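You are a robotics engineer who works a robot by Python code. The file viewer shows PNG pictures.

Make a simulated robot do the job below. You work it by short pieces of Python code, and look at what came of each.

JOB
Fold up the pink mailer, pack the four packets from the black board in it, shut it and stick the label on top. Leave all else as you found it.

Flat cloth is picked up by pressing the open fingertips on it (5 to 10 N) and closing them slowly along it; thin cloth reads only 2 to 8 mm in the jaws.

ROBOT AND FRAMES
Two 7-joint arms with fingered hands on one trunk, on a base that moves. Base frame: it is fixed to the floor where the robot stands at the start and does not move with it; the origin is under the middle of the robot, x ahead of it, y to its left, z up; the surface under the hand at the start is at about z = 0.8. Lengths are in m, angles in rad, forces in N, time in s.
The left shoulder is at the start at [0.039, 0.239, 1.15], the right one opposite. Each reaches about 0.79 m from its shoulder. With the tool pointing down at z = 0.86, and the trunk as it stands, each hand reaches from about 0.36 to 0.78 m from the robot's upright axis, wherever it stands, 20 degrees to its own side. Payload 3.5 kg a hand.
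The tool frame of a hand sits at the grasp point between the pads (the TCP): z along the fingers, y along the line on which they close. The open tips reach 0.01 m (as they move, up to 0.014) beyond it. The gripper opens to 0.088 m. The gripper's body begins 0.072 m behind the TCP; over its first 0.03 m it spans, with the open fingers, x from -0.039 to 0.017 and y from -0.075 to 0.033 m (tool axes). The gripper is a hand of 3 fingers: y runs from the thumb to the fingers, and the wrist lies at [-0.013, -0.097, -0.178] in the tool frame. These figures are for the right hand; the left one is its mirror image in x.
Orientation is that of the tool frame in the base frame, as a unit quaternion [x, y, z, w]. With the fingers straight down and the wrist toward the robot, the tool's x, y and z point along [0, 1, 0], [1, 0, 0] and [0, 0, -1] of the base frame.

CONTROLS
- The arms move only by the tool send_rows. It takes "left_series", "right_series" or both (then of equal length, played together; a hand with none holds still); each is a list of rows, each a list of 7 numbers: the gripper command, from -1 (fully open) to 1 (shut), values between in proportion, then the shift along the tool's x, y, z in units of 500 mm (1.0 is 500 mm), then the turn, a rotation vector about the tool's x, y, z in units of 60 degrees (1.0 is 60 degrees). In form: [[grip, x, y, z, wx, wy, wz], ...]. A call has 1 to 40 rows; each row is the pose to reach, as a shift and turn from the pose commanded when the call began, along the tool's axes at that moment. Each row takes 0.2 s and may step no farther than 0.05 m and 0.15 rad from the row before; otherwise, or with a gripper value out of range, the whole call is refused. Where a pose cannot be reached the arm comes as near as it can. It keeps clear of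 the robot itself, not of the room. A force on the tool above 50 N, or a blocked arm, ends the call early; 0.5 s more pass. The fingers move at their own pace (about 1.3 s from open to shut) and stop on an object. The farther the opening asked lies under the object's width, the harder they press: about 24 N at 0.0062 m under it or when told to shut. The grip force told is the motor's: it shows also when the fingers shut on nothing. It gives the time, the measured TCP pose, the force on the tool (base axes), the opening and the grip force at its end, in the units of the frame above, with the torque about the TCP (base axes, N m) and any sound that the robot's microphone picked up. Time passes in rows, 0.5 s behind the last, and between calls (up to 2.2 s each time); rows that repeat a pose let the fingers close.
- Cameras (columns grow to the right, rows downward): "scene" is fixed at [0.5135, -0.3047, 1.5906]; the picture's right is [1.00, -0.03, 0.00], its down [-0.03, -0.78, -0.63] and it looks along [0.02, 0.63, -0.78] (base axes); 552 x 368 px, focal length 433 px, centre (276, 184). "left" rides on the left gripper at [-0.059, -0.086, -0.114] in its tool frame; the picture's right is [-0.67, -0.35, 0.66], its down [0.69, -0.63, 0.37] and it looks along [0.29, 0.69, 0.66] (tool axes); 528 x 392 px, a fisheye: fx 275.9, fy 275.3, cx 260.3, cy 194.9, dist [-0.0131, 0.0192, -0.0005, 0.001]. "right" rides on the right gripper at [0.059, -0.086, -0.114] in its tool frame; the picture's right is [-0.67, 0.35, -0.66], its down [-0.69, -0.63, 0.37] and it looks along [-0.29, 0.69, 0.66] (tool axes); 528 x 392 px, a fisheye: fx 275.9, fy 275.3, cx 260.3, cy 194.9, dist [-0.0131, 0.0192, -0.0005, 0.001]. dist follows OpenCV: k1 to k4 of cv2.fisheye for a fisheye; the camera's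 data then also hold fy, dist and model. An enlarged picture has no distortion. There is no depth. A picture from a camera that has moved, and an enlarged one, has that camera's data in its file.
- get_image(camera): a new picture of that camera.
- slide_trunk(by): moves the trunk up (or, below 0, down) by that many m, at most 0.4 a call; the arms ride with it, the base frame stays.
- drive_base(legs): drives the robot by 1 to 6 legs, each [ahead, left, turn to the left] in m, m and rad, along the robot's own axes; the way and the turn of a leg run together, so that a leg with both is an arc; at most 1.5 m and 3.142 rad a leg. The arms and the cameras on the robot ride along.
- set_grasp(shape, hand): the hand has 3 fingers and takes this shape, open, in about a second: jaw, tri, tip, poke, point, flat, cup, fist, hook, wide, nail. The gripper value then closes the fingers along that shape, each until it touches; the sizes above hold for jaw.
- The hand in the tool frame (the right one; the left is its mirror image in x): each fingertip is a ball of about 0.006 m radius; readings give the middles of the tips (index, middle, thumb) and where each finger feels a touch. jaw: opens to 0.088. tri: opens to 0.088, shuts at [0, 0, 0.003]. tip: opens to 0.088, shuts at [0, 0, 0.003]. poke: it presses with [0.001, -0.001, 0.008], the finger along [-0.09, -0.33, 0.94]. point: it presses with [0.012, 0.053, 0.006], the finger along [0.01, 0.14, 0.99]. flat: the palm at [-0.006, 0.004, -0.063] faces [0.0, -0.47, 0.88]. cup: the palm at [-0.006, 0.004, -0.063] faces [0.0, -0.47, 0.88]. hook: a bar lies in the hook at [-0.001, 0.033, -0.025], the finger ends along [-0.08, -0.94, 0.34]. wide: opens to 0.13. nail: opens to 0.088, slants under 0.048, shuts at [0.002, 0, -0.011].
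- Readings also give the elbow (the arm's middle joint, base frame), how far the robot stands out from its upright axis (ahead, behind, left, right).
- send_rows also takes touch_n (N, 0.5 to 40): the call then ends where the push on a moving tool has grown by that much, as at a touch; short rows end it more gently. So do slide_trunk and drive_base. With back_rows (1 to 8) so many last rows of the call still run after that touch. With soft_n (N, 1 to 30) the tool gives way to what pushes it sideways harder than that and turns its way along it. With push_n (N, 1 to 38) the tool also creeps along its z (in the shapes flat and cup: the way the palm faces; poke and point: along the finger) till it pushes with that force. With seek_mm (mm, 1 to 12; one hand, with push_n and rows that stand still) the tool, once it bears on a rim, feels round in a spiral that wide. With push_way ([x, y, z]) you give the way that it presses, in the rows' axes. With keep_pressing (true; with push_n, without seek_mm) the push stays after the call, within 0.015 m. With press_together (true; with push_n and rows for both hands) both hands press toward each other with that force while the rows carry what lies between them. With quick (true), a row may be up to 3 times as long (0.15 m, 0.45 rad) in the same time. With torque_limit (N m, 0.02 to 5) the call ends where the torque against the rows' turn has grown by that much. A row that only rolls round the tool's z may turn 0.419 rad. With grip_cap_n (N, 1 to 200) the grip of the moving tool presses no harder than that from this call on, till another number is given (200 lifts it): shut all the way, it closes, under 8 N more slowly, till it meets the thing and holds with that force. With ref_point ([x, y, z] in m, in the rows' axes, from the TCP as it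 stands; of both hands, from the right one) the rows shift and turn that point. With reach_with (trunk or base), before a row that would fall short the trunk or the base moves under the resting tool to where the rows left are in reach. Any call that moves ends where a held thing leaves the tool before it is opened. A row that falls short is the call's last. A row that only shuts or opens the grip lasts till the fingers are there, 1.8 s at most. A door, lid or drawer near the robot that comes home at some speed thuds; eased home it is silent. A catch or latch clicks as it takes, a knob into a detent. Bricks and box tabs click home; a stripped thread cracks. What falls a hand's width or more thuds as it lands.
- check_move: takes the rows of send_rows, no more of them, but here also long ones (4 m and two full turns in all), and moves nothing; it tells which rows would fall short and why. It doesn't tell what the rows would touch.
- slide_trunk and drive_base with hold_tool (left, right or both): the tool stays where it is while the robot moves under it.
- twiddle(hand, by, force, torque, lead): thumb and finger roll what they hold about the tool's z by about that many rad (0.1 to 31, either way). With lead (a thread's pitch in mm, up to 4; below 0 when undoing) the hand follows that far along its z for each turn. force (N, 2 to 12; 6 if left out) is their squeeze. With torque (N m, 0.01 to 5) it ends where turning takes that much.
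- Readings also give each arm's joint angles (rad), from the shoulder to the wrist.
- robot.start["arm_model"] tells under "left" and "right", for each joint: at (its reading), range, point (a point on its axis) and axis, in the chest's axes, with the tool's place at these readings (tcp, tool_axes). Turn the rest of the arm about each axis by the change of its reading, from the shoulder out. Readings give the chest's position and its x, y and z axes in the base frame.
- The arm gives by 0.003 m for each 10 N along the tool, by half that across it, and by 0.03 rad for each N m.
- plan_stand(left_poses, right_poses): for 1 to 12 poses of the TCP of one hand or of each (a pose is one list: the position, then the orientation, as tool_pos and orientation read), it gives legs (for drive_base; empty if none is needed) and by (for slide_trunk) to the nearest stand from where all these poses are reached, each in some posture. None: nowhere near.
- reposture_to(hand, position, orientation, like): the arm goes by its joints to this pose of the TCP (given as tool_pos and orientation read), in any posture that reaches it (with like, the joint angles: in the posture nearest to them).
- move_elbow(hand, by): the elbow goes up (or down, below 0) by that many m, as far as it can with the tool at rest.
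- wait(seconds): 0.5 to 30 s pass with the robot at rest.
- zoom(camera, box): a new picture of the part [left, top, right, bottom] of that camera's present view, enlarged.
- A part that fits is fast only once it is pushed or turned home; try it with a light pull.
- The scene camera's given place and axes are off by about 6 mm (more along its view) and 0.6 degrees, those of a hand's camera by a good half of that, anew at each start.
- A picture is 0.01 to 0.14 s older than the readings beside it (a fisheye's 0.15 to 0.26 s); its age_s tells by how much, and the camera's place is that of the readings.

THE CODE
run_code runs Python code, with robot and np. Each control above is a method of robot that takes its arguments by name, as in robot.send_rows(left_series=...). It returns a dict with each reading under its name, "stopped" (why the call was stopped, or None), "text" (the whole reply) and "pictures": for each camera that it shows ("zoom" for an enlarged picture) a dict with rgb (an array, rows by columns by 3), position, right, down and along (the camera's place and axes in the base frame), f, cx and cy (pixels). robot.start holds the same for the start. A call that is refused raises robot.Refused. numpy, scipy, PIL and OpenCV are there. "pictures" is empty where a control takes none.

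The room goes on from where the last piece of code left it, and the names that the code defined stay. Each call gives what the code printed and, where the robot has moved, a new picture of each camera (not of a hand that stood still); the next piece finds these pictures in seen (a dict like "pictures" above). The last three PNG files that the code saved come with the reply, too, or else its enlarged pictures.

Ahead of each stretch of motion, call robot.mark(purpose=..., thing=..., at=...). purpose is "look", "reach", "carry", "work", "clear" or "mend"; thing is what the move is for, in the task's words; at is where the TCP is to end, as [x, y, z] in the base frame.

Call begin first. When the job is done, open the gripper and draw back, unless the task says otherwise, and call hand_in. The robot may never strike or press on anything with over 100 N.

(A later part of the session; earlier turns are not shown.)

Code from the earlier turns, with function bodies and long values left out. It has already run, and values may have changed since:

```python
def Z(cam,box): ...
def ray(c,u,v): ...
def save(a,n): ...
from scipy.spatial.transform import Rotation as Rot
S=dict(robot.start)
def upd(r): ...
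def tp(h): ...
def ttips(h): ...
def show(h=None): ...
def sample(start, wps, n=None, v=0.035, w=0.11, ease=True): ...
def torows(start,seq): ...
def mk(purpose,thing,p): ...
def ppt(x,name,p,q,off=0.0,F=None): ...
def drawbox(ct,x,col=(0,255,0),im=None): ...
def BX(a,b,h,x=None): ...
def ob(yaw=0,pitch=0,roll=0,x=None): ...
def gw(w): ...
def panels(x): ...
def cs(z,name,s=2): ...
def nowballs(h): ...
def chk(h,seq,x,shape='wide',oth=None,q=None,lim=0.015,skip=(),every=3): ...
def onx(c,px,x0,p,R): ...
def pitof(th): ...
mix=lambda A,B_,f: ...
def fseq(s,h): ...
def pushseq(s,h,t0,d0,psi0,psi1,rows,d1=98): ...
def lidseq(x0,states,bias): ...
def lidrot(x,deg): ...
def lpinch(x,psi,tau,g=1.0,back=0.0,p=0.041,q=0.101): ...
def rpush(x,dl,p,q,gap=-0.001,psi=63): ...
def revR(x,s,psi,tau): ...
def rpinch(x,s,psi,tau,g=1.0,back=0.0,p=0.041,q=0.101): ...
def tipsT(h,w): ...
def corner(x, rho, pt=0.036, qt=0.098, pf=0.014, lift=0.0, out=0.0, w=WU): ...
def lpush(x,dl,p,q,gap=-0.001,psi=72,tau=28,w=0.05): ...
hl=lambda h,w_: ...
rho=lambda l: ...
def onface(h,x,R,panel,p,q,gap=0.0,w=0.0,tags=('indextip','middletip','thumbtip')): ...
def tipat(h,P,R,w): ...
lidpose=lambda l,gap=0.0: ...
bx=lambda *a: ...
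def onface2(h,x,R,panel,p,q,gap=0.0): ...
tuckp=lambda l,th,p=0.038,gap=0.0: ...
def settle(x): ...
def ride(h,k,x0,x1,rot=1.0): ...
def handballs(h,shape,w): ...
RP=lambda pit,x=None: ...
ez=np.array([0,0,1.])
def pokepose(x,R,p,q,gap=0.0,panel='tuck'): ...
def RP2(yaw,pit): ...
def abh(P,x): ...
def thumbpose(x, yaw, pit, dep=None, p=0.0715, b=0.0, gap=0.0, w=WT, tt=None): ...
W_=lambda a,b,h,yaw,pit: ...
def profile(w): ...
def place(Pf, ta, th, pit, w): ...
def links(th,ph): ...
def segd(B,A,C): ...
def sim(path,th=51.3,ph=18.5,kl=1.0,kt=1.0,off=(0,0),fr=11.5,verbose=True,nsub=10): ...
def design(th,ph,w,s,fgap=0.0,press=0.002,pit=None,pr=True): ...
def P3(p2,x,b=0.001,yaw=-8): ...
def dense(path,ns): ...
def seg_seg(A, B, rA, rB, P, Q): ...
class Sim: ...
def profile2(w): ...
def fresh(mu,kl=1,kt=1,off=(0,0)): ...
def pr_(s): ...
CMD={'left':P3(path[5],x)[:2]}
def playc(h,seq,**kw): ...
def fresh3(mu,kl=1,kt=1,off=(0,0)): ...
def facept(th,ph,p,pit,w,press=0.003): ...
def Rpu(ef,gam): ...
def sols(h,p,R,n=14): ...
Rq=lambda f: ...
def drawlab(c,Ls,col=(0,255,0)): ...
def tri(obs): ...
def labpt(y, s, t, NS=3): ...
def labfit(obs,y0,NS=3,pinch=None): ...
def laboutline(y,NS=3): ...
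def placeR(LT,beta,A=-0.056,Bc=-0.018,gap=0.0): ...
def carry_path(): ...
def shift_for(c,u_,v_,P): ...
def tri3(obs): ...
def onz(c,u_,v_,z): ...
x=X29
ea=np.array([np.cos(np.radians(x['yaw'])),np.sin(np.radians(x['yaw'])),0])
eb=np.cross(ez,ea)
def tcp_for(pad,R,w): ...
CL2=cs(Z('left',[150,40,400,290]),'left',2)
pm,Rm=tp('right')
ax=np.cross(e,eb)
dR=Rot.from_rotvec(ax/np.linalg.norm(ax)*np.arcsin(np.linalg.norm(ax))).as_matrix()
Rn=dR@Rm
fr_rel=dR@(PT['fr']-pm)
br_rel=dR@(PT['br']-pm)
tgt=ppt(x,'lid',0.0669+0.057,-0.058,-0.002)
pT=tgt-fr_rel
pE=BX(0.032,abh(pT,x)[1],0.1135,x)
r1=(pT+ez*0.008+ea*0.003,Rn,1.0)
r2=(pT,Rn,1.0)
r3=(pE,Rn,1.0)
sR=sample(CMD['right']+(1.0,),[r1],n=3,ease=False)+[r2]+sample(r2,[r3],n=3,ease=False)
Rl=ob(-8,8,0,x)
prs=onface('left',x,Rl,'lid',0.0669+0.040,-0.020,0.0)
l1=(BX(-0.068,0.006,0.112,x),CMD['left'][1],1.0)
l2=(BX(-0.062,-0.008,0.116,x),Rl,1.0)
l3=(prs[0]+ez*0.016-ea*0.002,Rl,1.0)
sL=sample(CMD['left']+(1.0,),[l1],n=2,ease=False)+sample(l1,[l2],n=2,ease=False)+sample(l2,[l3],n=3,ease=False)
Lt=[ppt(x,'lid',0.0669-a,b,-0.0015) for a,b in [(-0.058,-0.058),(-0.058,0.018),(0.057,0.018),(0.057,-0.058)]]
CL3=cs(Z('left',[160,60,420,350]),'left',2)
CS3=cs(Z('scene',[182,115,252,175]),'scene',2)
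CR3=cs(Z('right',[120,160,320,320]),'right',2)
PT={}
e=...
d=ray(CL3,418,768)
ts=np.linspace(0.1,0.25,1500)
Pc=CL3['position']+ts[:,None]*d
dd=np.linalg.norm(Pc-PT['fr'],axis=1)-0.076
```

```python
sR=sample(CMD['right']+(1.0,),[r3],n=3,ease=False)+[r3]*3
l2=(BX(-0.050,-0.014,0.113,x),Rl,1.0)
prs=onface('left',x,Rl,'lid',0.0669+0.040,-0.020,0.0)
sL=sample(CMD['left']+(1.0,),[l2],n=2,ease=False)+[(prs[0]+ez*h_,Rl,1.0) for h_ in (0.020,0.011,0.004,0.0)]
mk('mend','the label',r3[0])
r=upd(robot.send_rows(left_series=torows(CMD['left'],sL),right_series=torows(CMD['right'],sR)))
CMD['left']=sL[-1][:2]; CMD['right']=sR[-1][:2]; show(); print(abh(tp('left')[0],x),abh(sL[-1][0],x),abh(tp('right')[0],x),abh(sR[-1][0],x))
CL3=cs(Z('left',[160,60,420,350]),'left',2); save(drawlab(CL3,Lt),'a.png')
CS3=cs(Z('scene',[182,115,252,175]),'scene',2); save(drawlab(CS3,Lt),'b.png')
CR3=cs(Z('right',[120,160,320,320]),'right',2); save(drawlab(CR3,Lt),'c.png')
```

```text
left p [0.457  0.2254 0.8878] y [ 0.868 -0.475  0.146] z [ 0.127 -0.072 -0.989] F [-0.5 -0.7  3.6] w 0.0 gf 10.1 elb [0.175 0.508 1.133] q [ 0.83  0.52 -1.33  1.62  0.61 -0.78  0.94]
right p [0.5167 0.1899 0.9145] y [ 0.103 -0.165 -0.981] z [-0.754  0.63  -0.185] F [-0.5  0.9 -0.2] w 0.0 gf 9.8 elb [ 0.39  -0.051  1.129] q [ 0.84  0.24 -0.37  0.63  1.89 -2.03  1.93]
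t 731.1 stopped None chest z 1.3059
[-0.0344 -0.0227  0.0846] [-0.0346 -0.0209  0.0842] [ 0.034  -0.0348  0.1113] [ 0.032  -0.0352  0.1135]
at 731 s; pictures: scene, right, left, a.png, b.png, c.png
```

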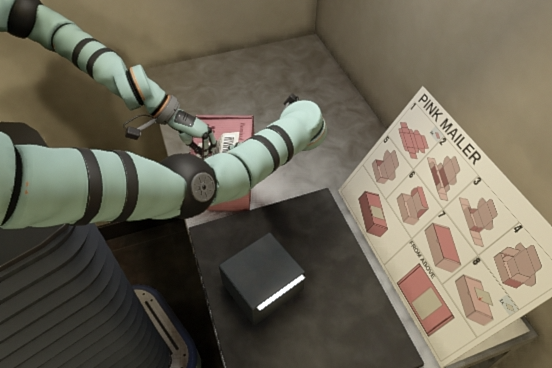

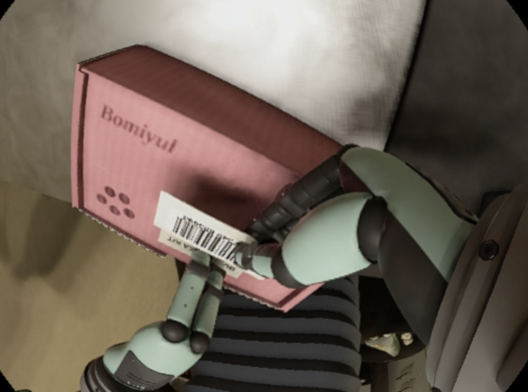

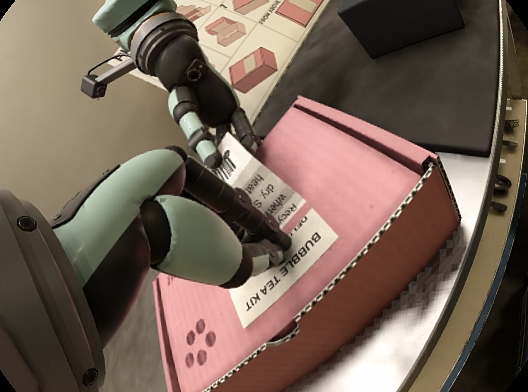

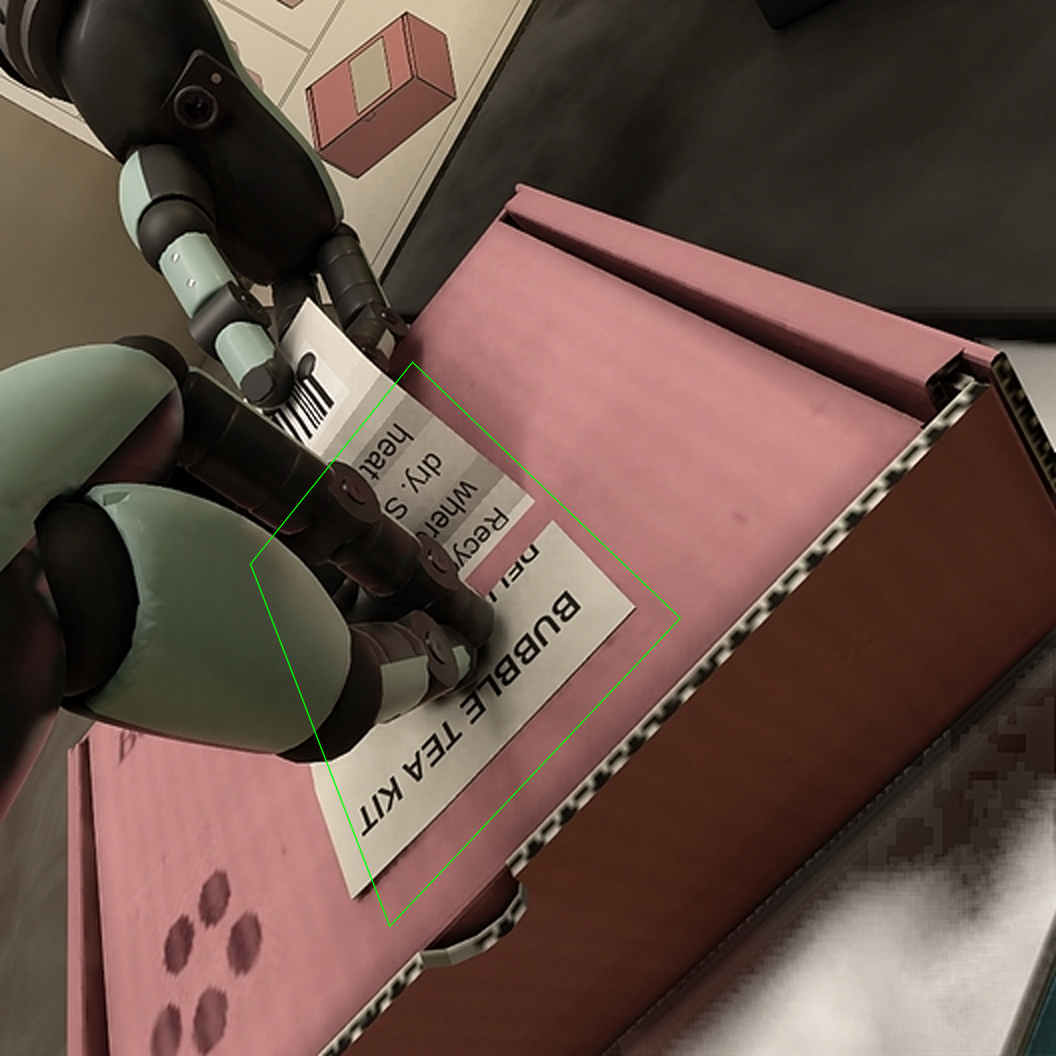

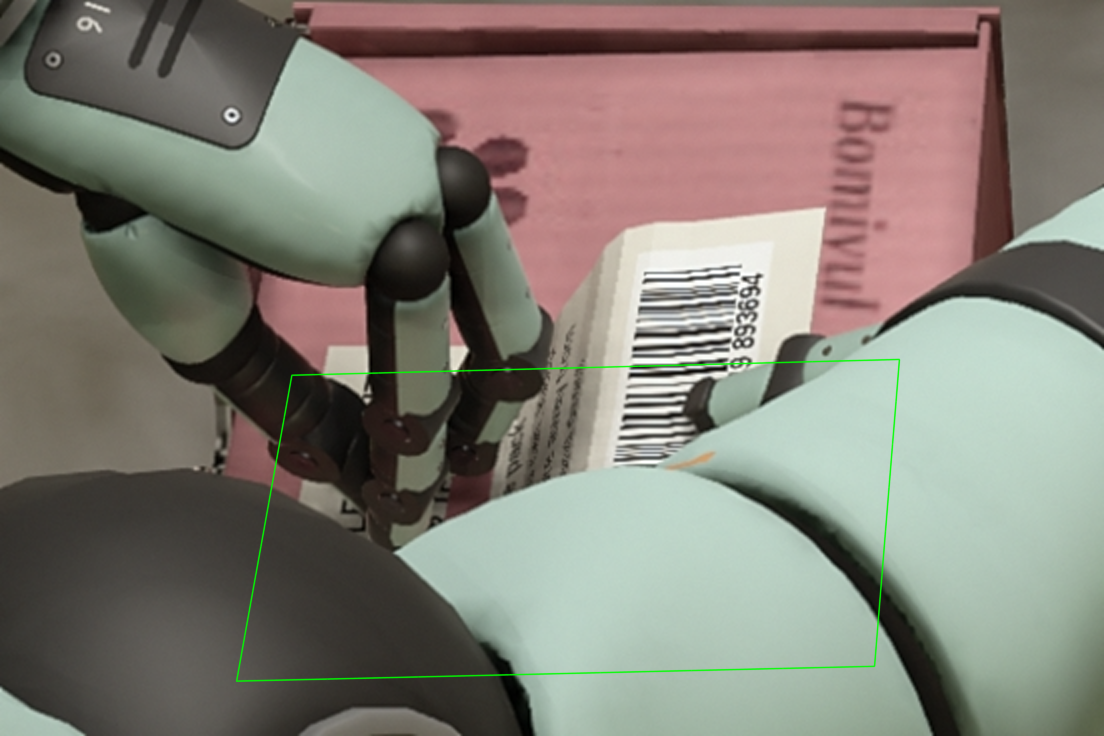

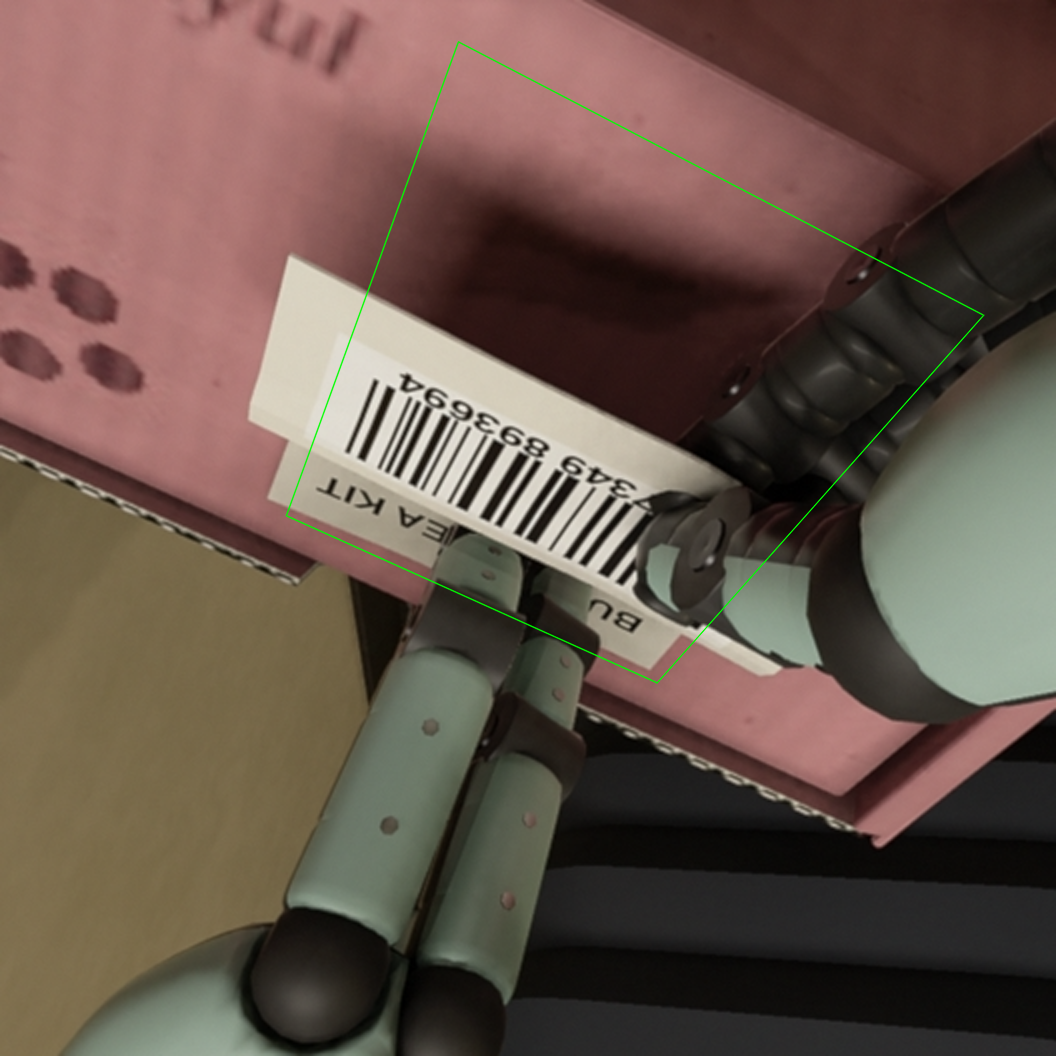

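```python
for n,o in dict(fr=[(CL3,636,608),(CR3,650,670)],fl=[(CL3,353,899),(CR3,269,498),(CS3,327,346)],br=[(CL3,308,296)],bl=[(CR3,290,254),(CS3,826,208)],k2l=[(CR3,248,415),(CS3,626,229)],
   boxFR=[(CL3,1002,353),(CR3,878,847)],boxBL=[(CS3,1000,8)]).items():
    if len(o)>1:
        P,e=tri3(o); PT[n]=P; print(n,abh(P,x),e)
def onlid(c,u_,v_,off=-0.0015):
    o,d_,l,n=panels(x)['lid']; d=ray(c,u_,v_); t=((o+off*n-c['position'])@n)/(d@n); return abh(c['position']+t*d,x)
print('hinge edge',onlid(CR3,600,8),onlid(CR3,800,112),onlid(CR3,930,183),onlid(CL3,505,220),onlid(CL3,425,312),onlid(CS3,982,50),onlid(CS3,974,250))
print('front edge',onlid(CR3,840,797),onlid(CL3,922,424),onlid(CR3,100,462))
print('label',onlid(CL3,636,608),onlid(CL3,353,899),onlid(CR3,650,670),onlid(CR3,269,498),onlid(CS3,327,346))
C4=cs(Z('left',[265,185,345,275]),'left',2); save(C4['rgb'],'a.png')
C5=cs(Z('left',[215,270,315,360]),'left',2); save(C5['rgb'],'b.png')
C6=cs(Z('right',[170,70,320,190]),'right',2); save(drawbox(C6,x),'c.png')
```

```text
fr [-0.0527 -0.0544  0.0749] [0.2, 0.2]
fl [-0.0516  0.0214  0.0762] [0.2, 0.5, 0.6]
bl [0.0451 0.0209 0.1135] [0.8, 0.8]
k2l [0.0078 0.0218 0.1067] [0.9, 0.9]
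boxFR [-0.0707 -0.1143  0.0782] [0.1, 0.1]
hinge edge [0.0703 0.0039 0.079 ] [ 0.0707 -0.0229  0.079 ] [ 0.0705 -0.0412  0.079 ] [ 0.0647 -0.1042  0.0787] [ 0.0677 -0.0709  0.0789] [0.0677 0.1022 0.0789] [0.0689 0.0463 0.0789]
front edge [-0.0696 -0.1042  0.0722] [-0.0657 -0.1029  0.0724] [-0.0681  0.0526  0.0722]
label [-0.0513 -0.054   0.0731] [-0.0492  0.0236  0.0732] [-0.0557 -0.0553  0.0729] [-0.0557  0.0218  0.0729] [-0.0528  0.0253  0.073 ]
at 731 s; pictures: a.png, b.png, c.png
```

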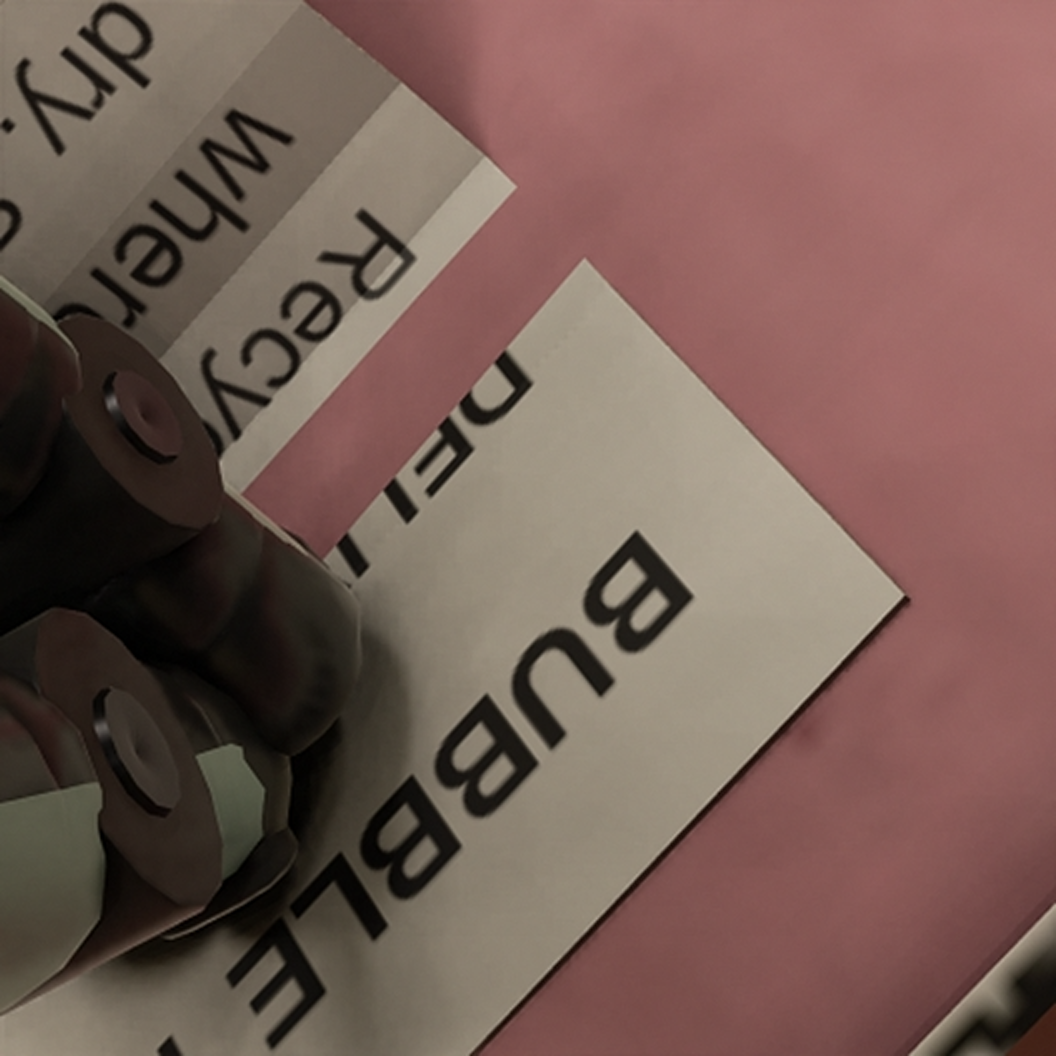

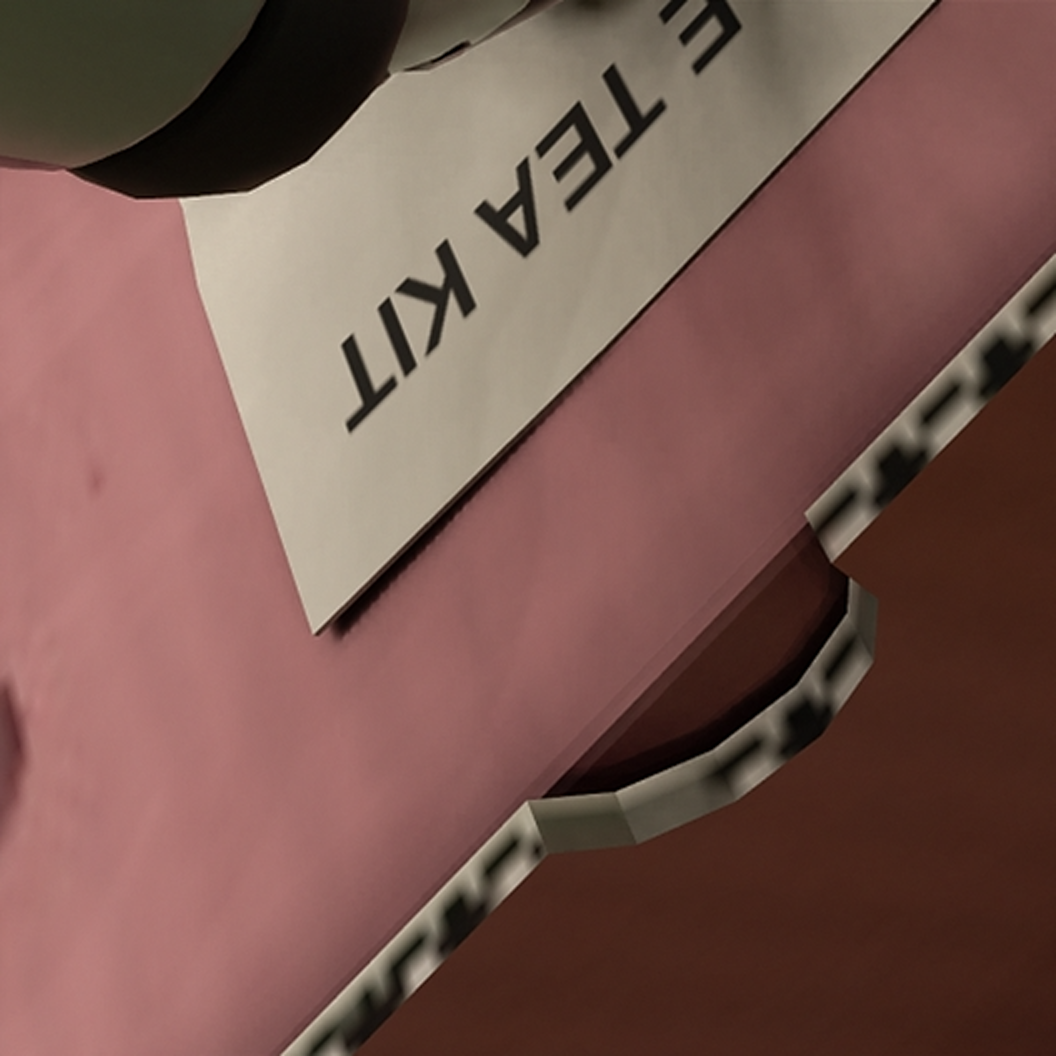

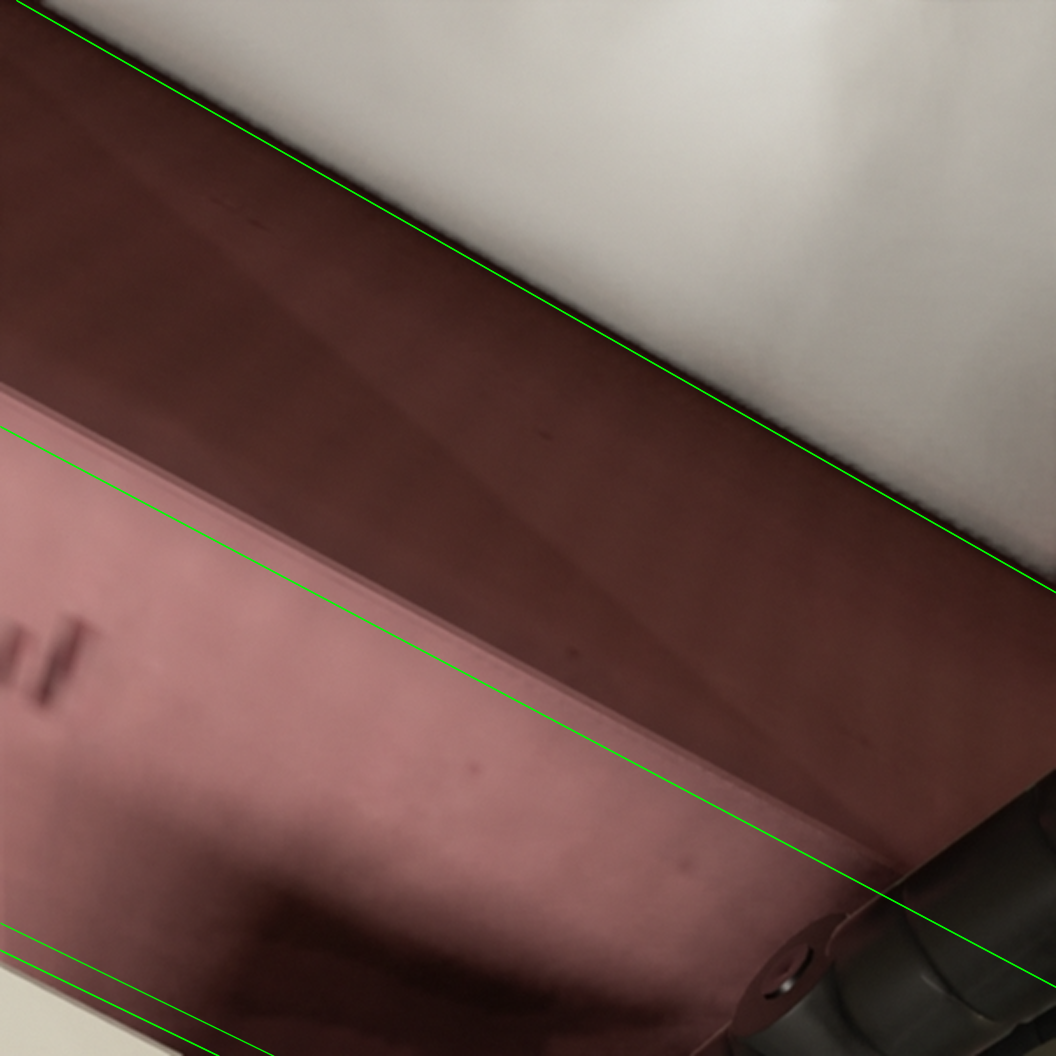

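```python
mk('work','the label',tp('left')[0])
r=upd(robot.send_rows(left_series=[[1,0,0,0,0,0,0]]*4,push_n=9,keep_pressing=True)); CMD['left']=tp('left'); show('left'); print(r.get('left_mean force'),abh(tp('left')[0],x))
p0,R0=CMD['right']
o1=(p0+ez*0.005+ea*0.001,R0,gw(0.016)); o2=(p0+ez*0.010+ea*0.002,R0,gw(0.032))
chk('right',[o1,o2],x,'wide',nowballs('left'),lim=0.012,every=1)
mk('clear','the label',o2[0])
r=playc('right',[o1,o2]); show('left'); print(r['text'][:330])
CL3=cs(Z('left',[160,80,400,350]),'left',2); save(drawlab(CL3,Lt),'a.png')
CS3=cs(Z('scene',[182,115,252,175]),'scene',2); save(CS3['rgb'],'b.png')
CR3=cs(Z('right',[120,160,320,320]),'right',2); save(CR3['rgb'],'c.png')
```

```text
left p [0.4573 0.2256 0.8876] y [ 0.867 -0.476  0.148] z [ 0.128 -0.074 -0.989] F [-2.2 -0.7  9. ] w 0.0 gf 10.4 elb [0.175 0.508 1.133] q [ 0.83  0.52 -1.33  1.62  0.61 -0.78  0.94]
t 732.0 stopped None chest z 1.3068
[-1.12, -0.3, 7.4] [-0.0342 -0.0225  0.0844]
0 0.0 [ 0.9  0.2 -0.4  0.6  1.9 -2.   1.9] [ 0.39 -0.05  1.13] [(7, 'index', 'lid'), (9, 'middle', 'lid'), (10, 'index', 'B')]
1 0.0 [ 0.9  0.2 -0.4  0.6  1.9 -2.1  1.9] [ 0.39 -0.05  1.13] [(7, 'index', 'lid'), (8, 'middle', 'lid'), (9, 'index', 'B')]
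right p [0.5168 0.1906 0.9273] y [ 0.104 -0.165 -0.981] z [-0.753  0.631 -0.186] F [-1.  -0.3  0. ] w 0.0068 gf 0.2 elb [ 0.39  -0.054  1.133] q [ 0.84  0.25 -0.37  0.68  1.92 -2.06  1.98]
t 732.9 stopped None chest z 1.3067
   touch [[0.0036, 0.005, 0.0061], None, None] [] [[0.004, 0.0096, 0.0026], [-0.0096, 0.0079, 0.003], [0.0002, -0.0074, 0.0025]] [-0.01, 0.01, 0.0] cmd-meas [-0.0003 -0.0011 -0.0006]
left p [0.4575 0.2256 0.8876] y [ 0.867 -0.476  0.148] z [ 0.128 -0.074 -0.989] F [-2.6  0.1  9.4] w 0.0 gf 10.5 elb [0.177 0.506 1.133] q [ 0.83  0.52 -1.33  1.62  0.61 -0.77  0.94]
t 732.9 stopped None chest z 1.3067
time: 732.9
left_tool_pos: [0.366, 0.3553, 0.8876]
left_orientation: [0.769, 0.635, 0.046, 0.058]
left_force: [-2.5, -0.7, 9.4]
left_still pressing with: 9
left_moment: [-0.01, 0.07, 0.0]
left_grip_width: 0.0
left_gripper_force: 10.5
left_shape: wide
left_fingertips: [[-0.0059, 0.0019, 0.0029], [0.0092, 0.0009, 0.0019], [0.0009,
at 733 s; pictures: scene, right, a.png, b.png, c.png
```

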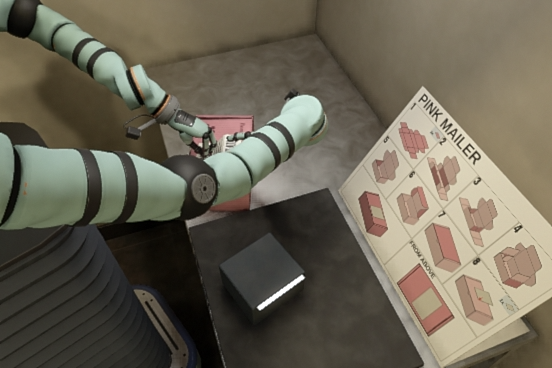

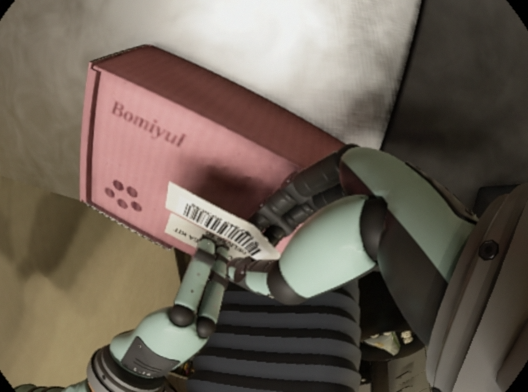

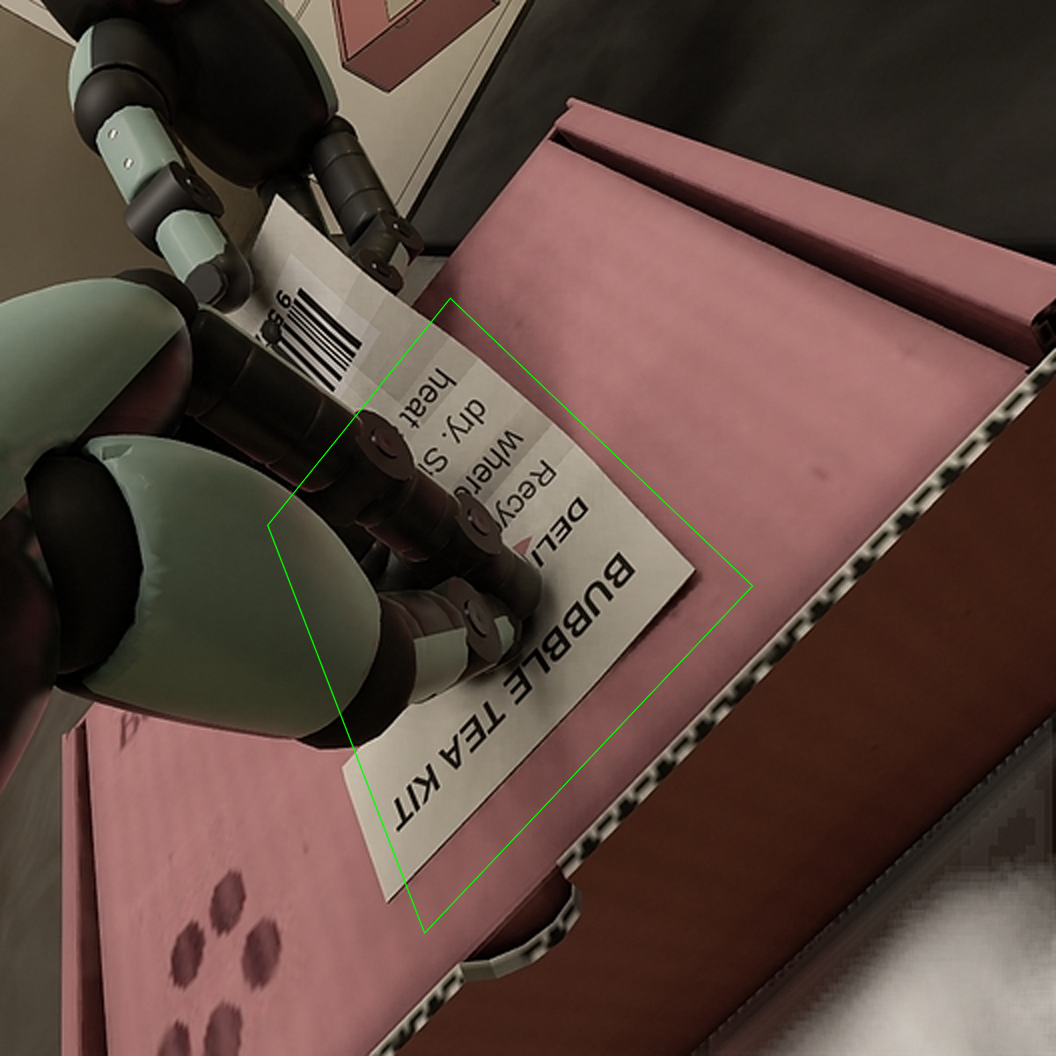

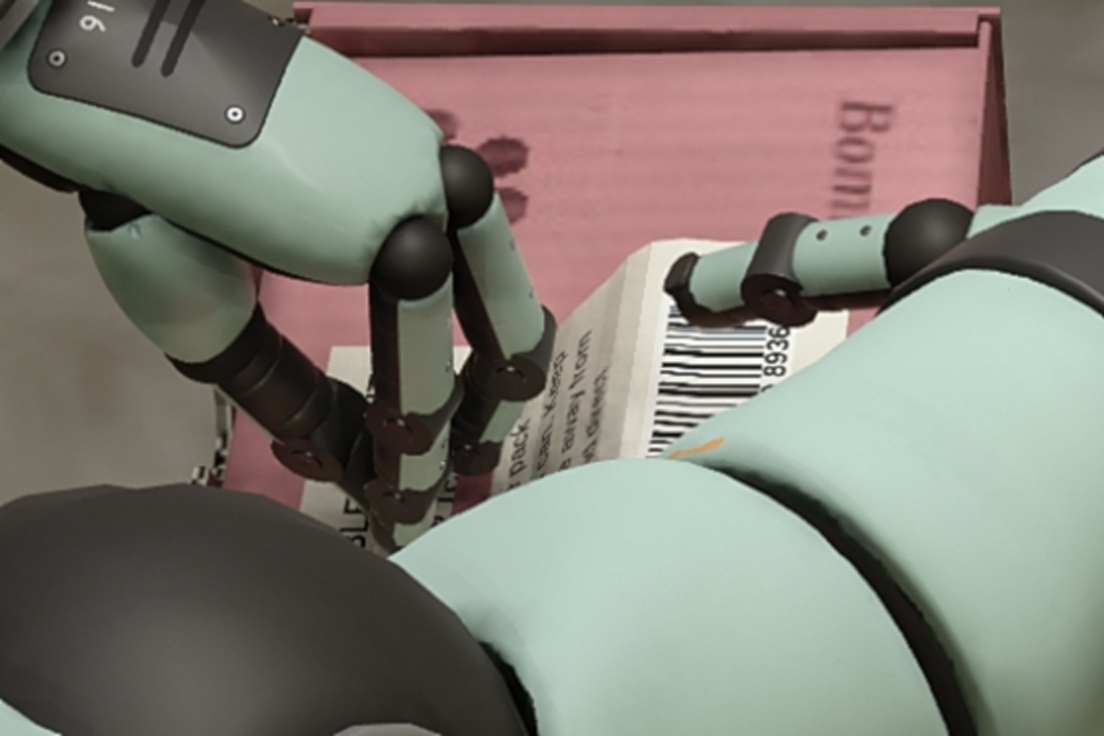

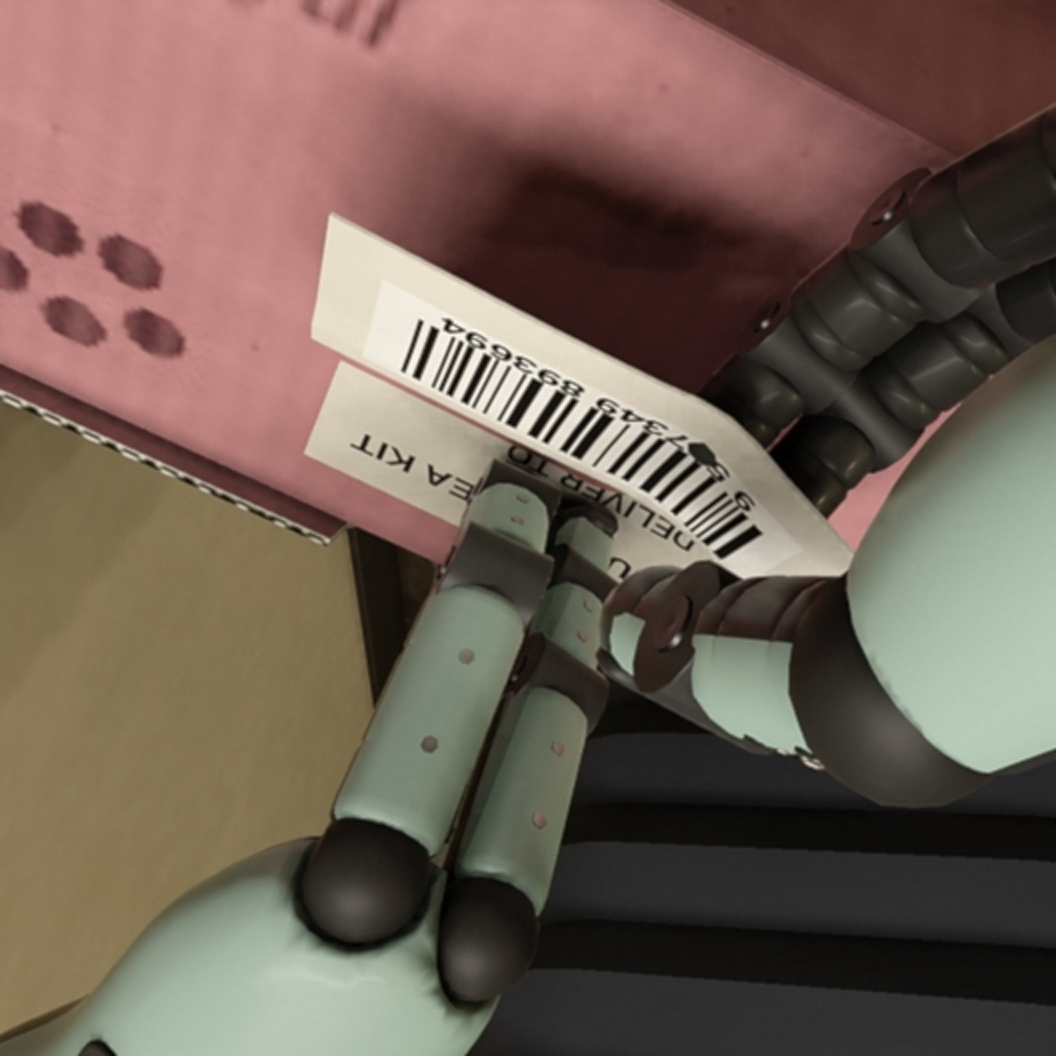

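```python
p0,R0=CMD['right']
o3=(p0,R0,gw(0.036))
r=playc('right',[o3]); show('left')
CL3=cs(Z('left',[160,80,400,350]),'left',2); save(drawlab(CL3,Lt),'a.png')
CR3=cs(Z('right',[120,160,320,320]),'right',2); save(CR3['rgb'],'c.png')
if S['right_grip_width']>0.028 and 'right_touch' not in r:
    o4=(p0+ea*0.014-eb*0.012+ez*0.002,R0,gw(0.036))
    r=playc('right',sample(o3,[o4],n=3,ease=False),touch_n=3); show('left')
    CL3=cs(Z('left',[160,80,400,350]),'left',2); save(drawlab(CL3,Lt),'b.png')
```

```text
right p [0.517  0.1904 0.9273] y [ 0.102 -0.163 -0.981] z [-0.754  0.63  -0.183] F [-0.3  0.4 -0.3] w 0.0378 gf 0.1 elb [ 0.39  -0.054  1.133] q [ 0.84  0.25 -0.37  0.68  1.92 -2.06  1.98]
t 733.9 stopped None chest z 1.3067
   touch None [] [[0.0048, 0.0254, 0.0033], [-0.0105, 0.023, 0.003], [0.0004, -0.0252, 0.0018]] [0.0, -0.03, 0.01] cmd-meas [-0.0006 -0.0009 -0.0006]
left p [0.4575 0.2256 0.8876] y [ 0.867 -0.476  0.148] z [ 0.128 -0.074 -0.989] F [-3.1 -0.1  8.4] w 0.0 gf 10.3 elb [0.177 0.506 1.133] q [ 0.83  0.52 -1.33  1.62  0.61 -0.78  0.94]
t 733.9 stopped None chest z 1.3067
right p [0.5265 0.1737 0.9297] y [ 0.101 -0.163 -0.981] z [-0.754  0.631 -0.182] F [ 0.1 -0.7  0. ] w 0.0374 gf 0.1 elb [ 0.395 -0.062  1.132] q [ 0.84  0.28 -0.36  0.66  1.94 -2.09  1.97]
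t 735.0 stopped None chest z 1.3067
   touch None [] [[0.0048, 0.0239, 0.0029], [-0.0105, 0.023, 0.003], [0.0004, -0.0252, 0.0018]] [-0.02, -0.02, -0.01] cmd-meas [-0.0012 -0.0004 -0.001 ]
left p [0.4576 0.2255 0.8876] y [ 0.868 -0.475  0.146] z [ 0.127 -0.072 -0.989] F [-2.   1.5  9.3] w 0.0 gf 9.7 elb [0.177 0.506 1.133] q [ 0.83  0.52 -1.33  1.62  0.61 -0.78  0.94]
t 735.0 stopped None chest z 1.3067
at 735 s; pictures: scene, right, a.png, c.png, b.png
```

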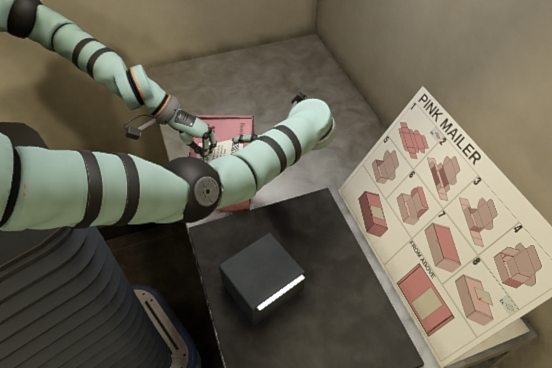

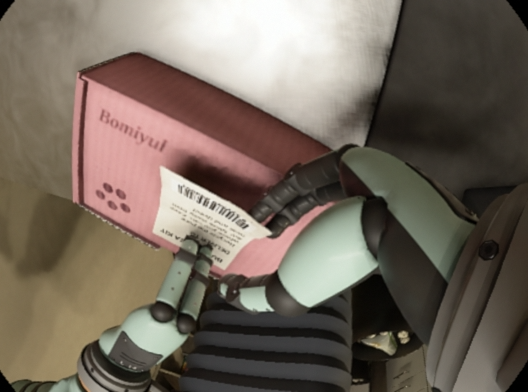

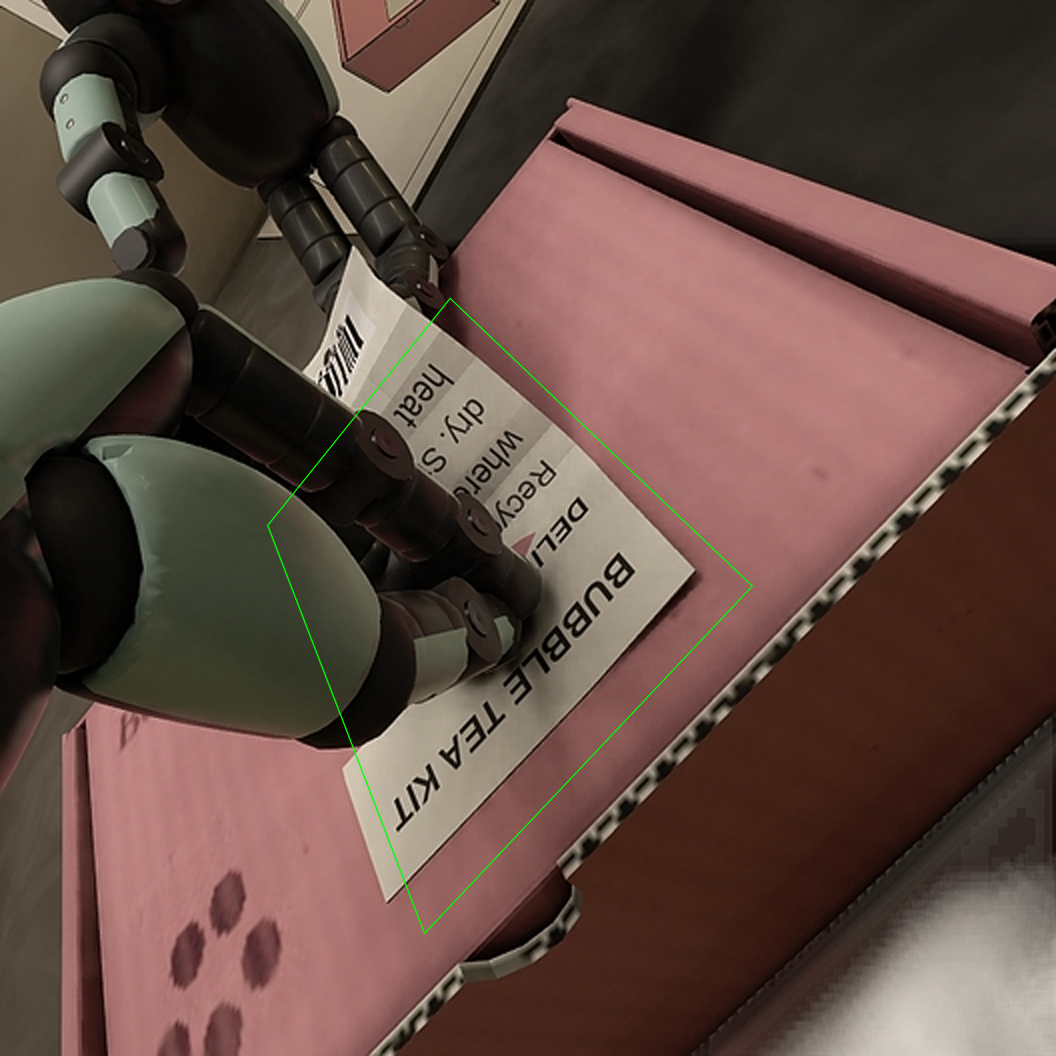

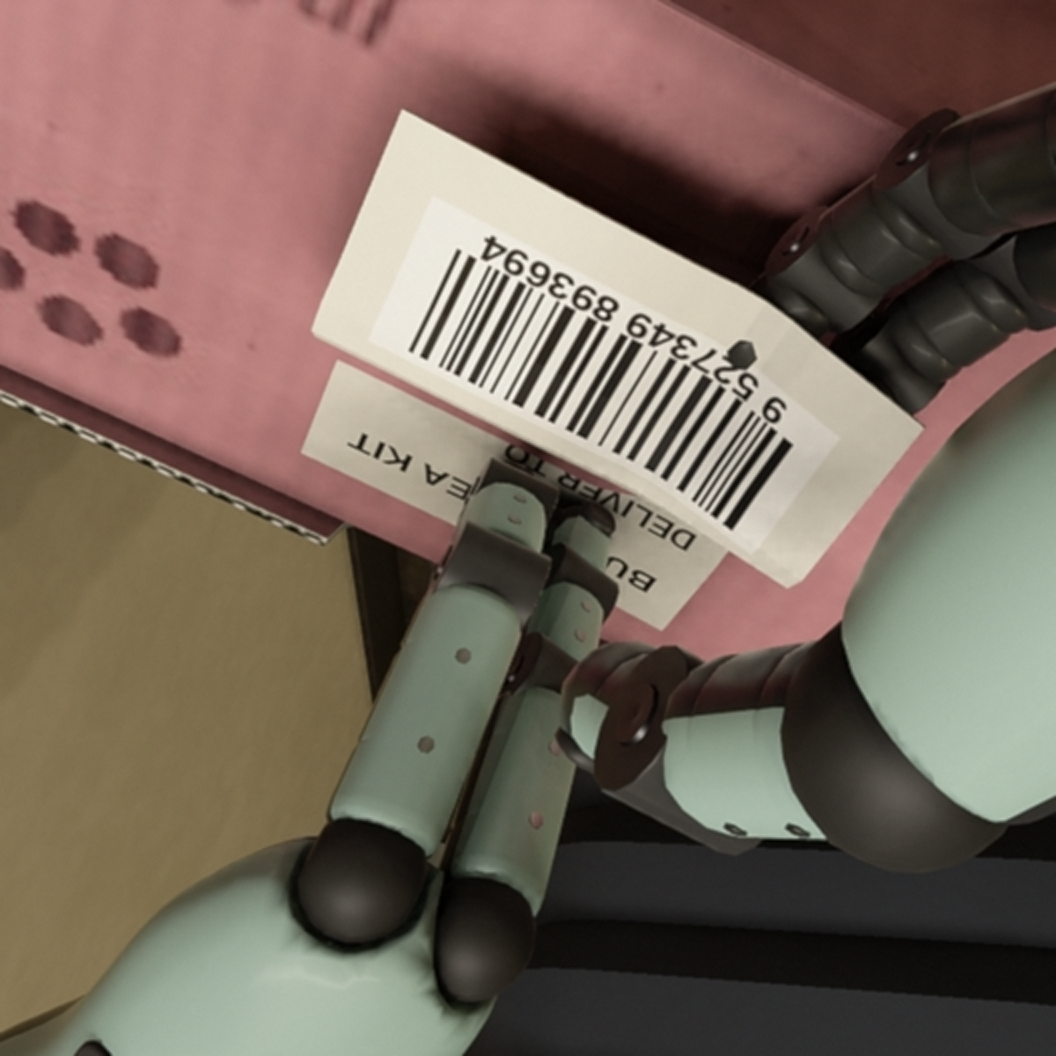

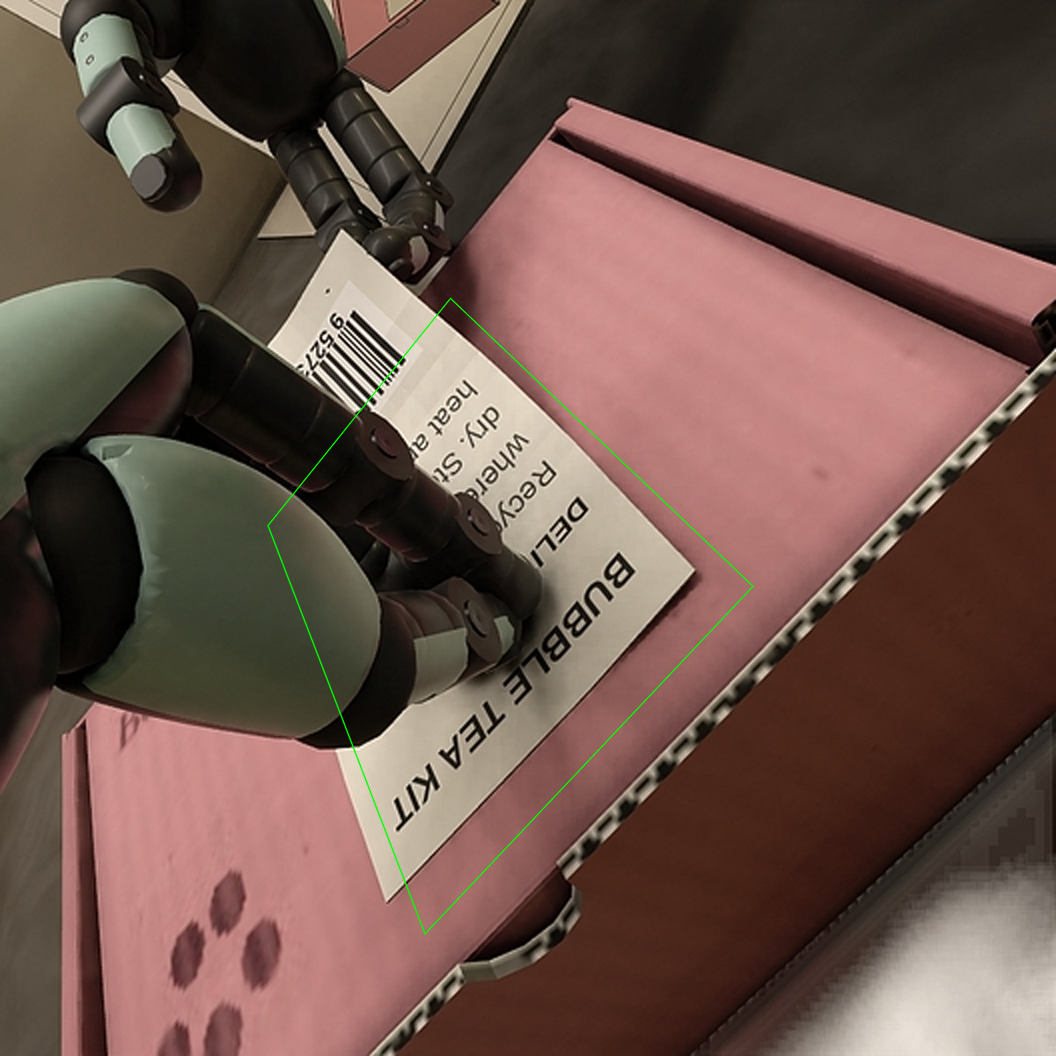

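```python
CR3=cs(Z('right',[200,165,310,265]),'right',2); save(CR3['rgb'],'c.png')
CL3=cs(Z('left',[200,110,290,200]),'left',2); save(CL3['rgb'],'a.png')
print([abh(t,x) for t in ttips('right')])
```

```text
[array([ 0.0515, -0.0438,  0.1022]), array([ 0.0461, -0.058 ,  0.104 ]), array([ 0.0436, -0.0426,  0.1509])]
at 735 s; pictures: c.png, a.png
```

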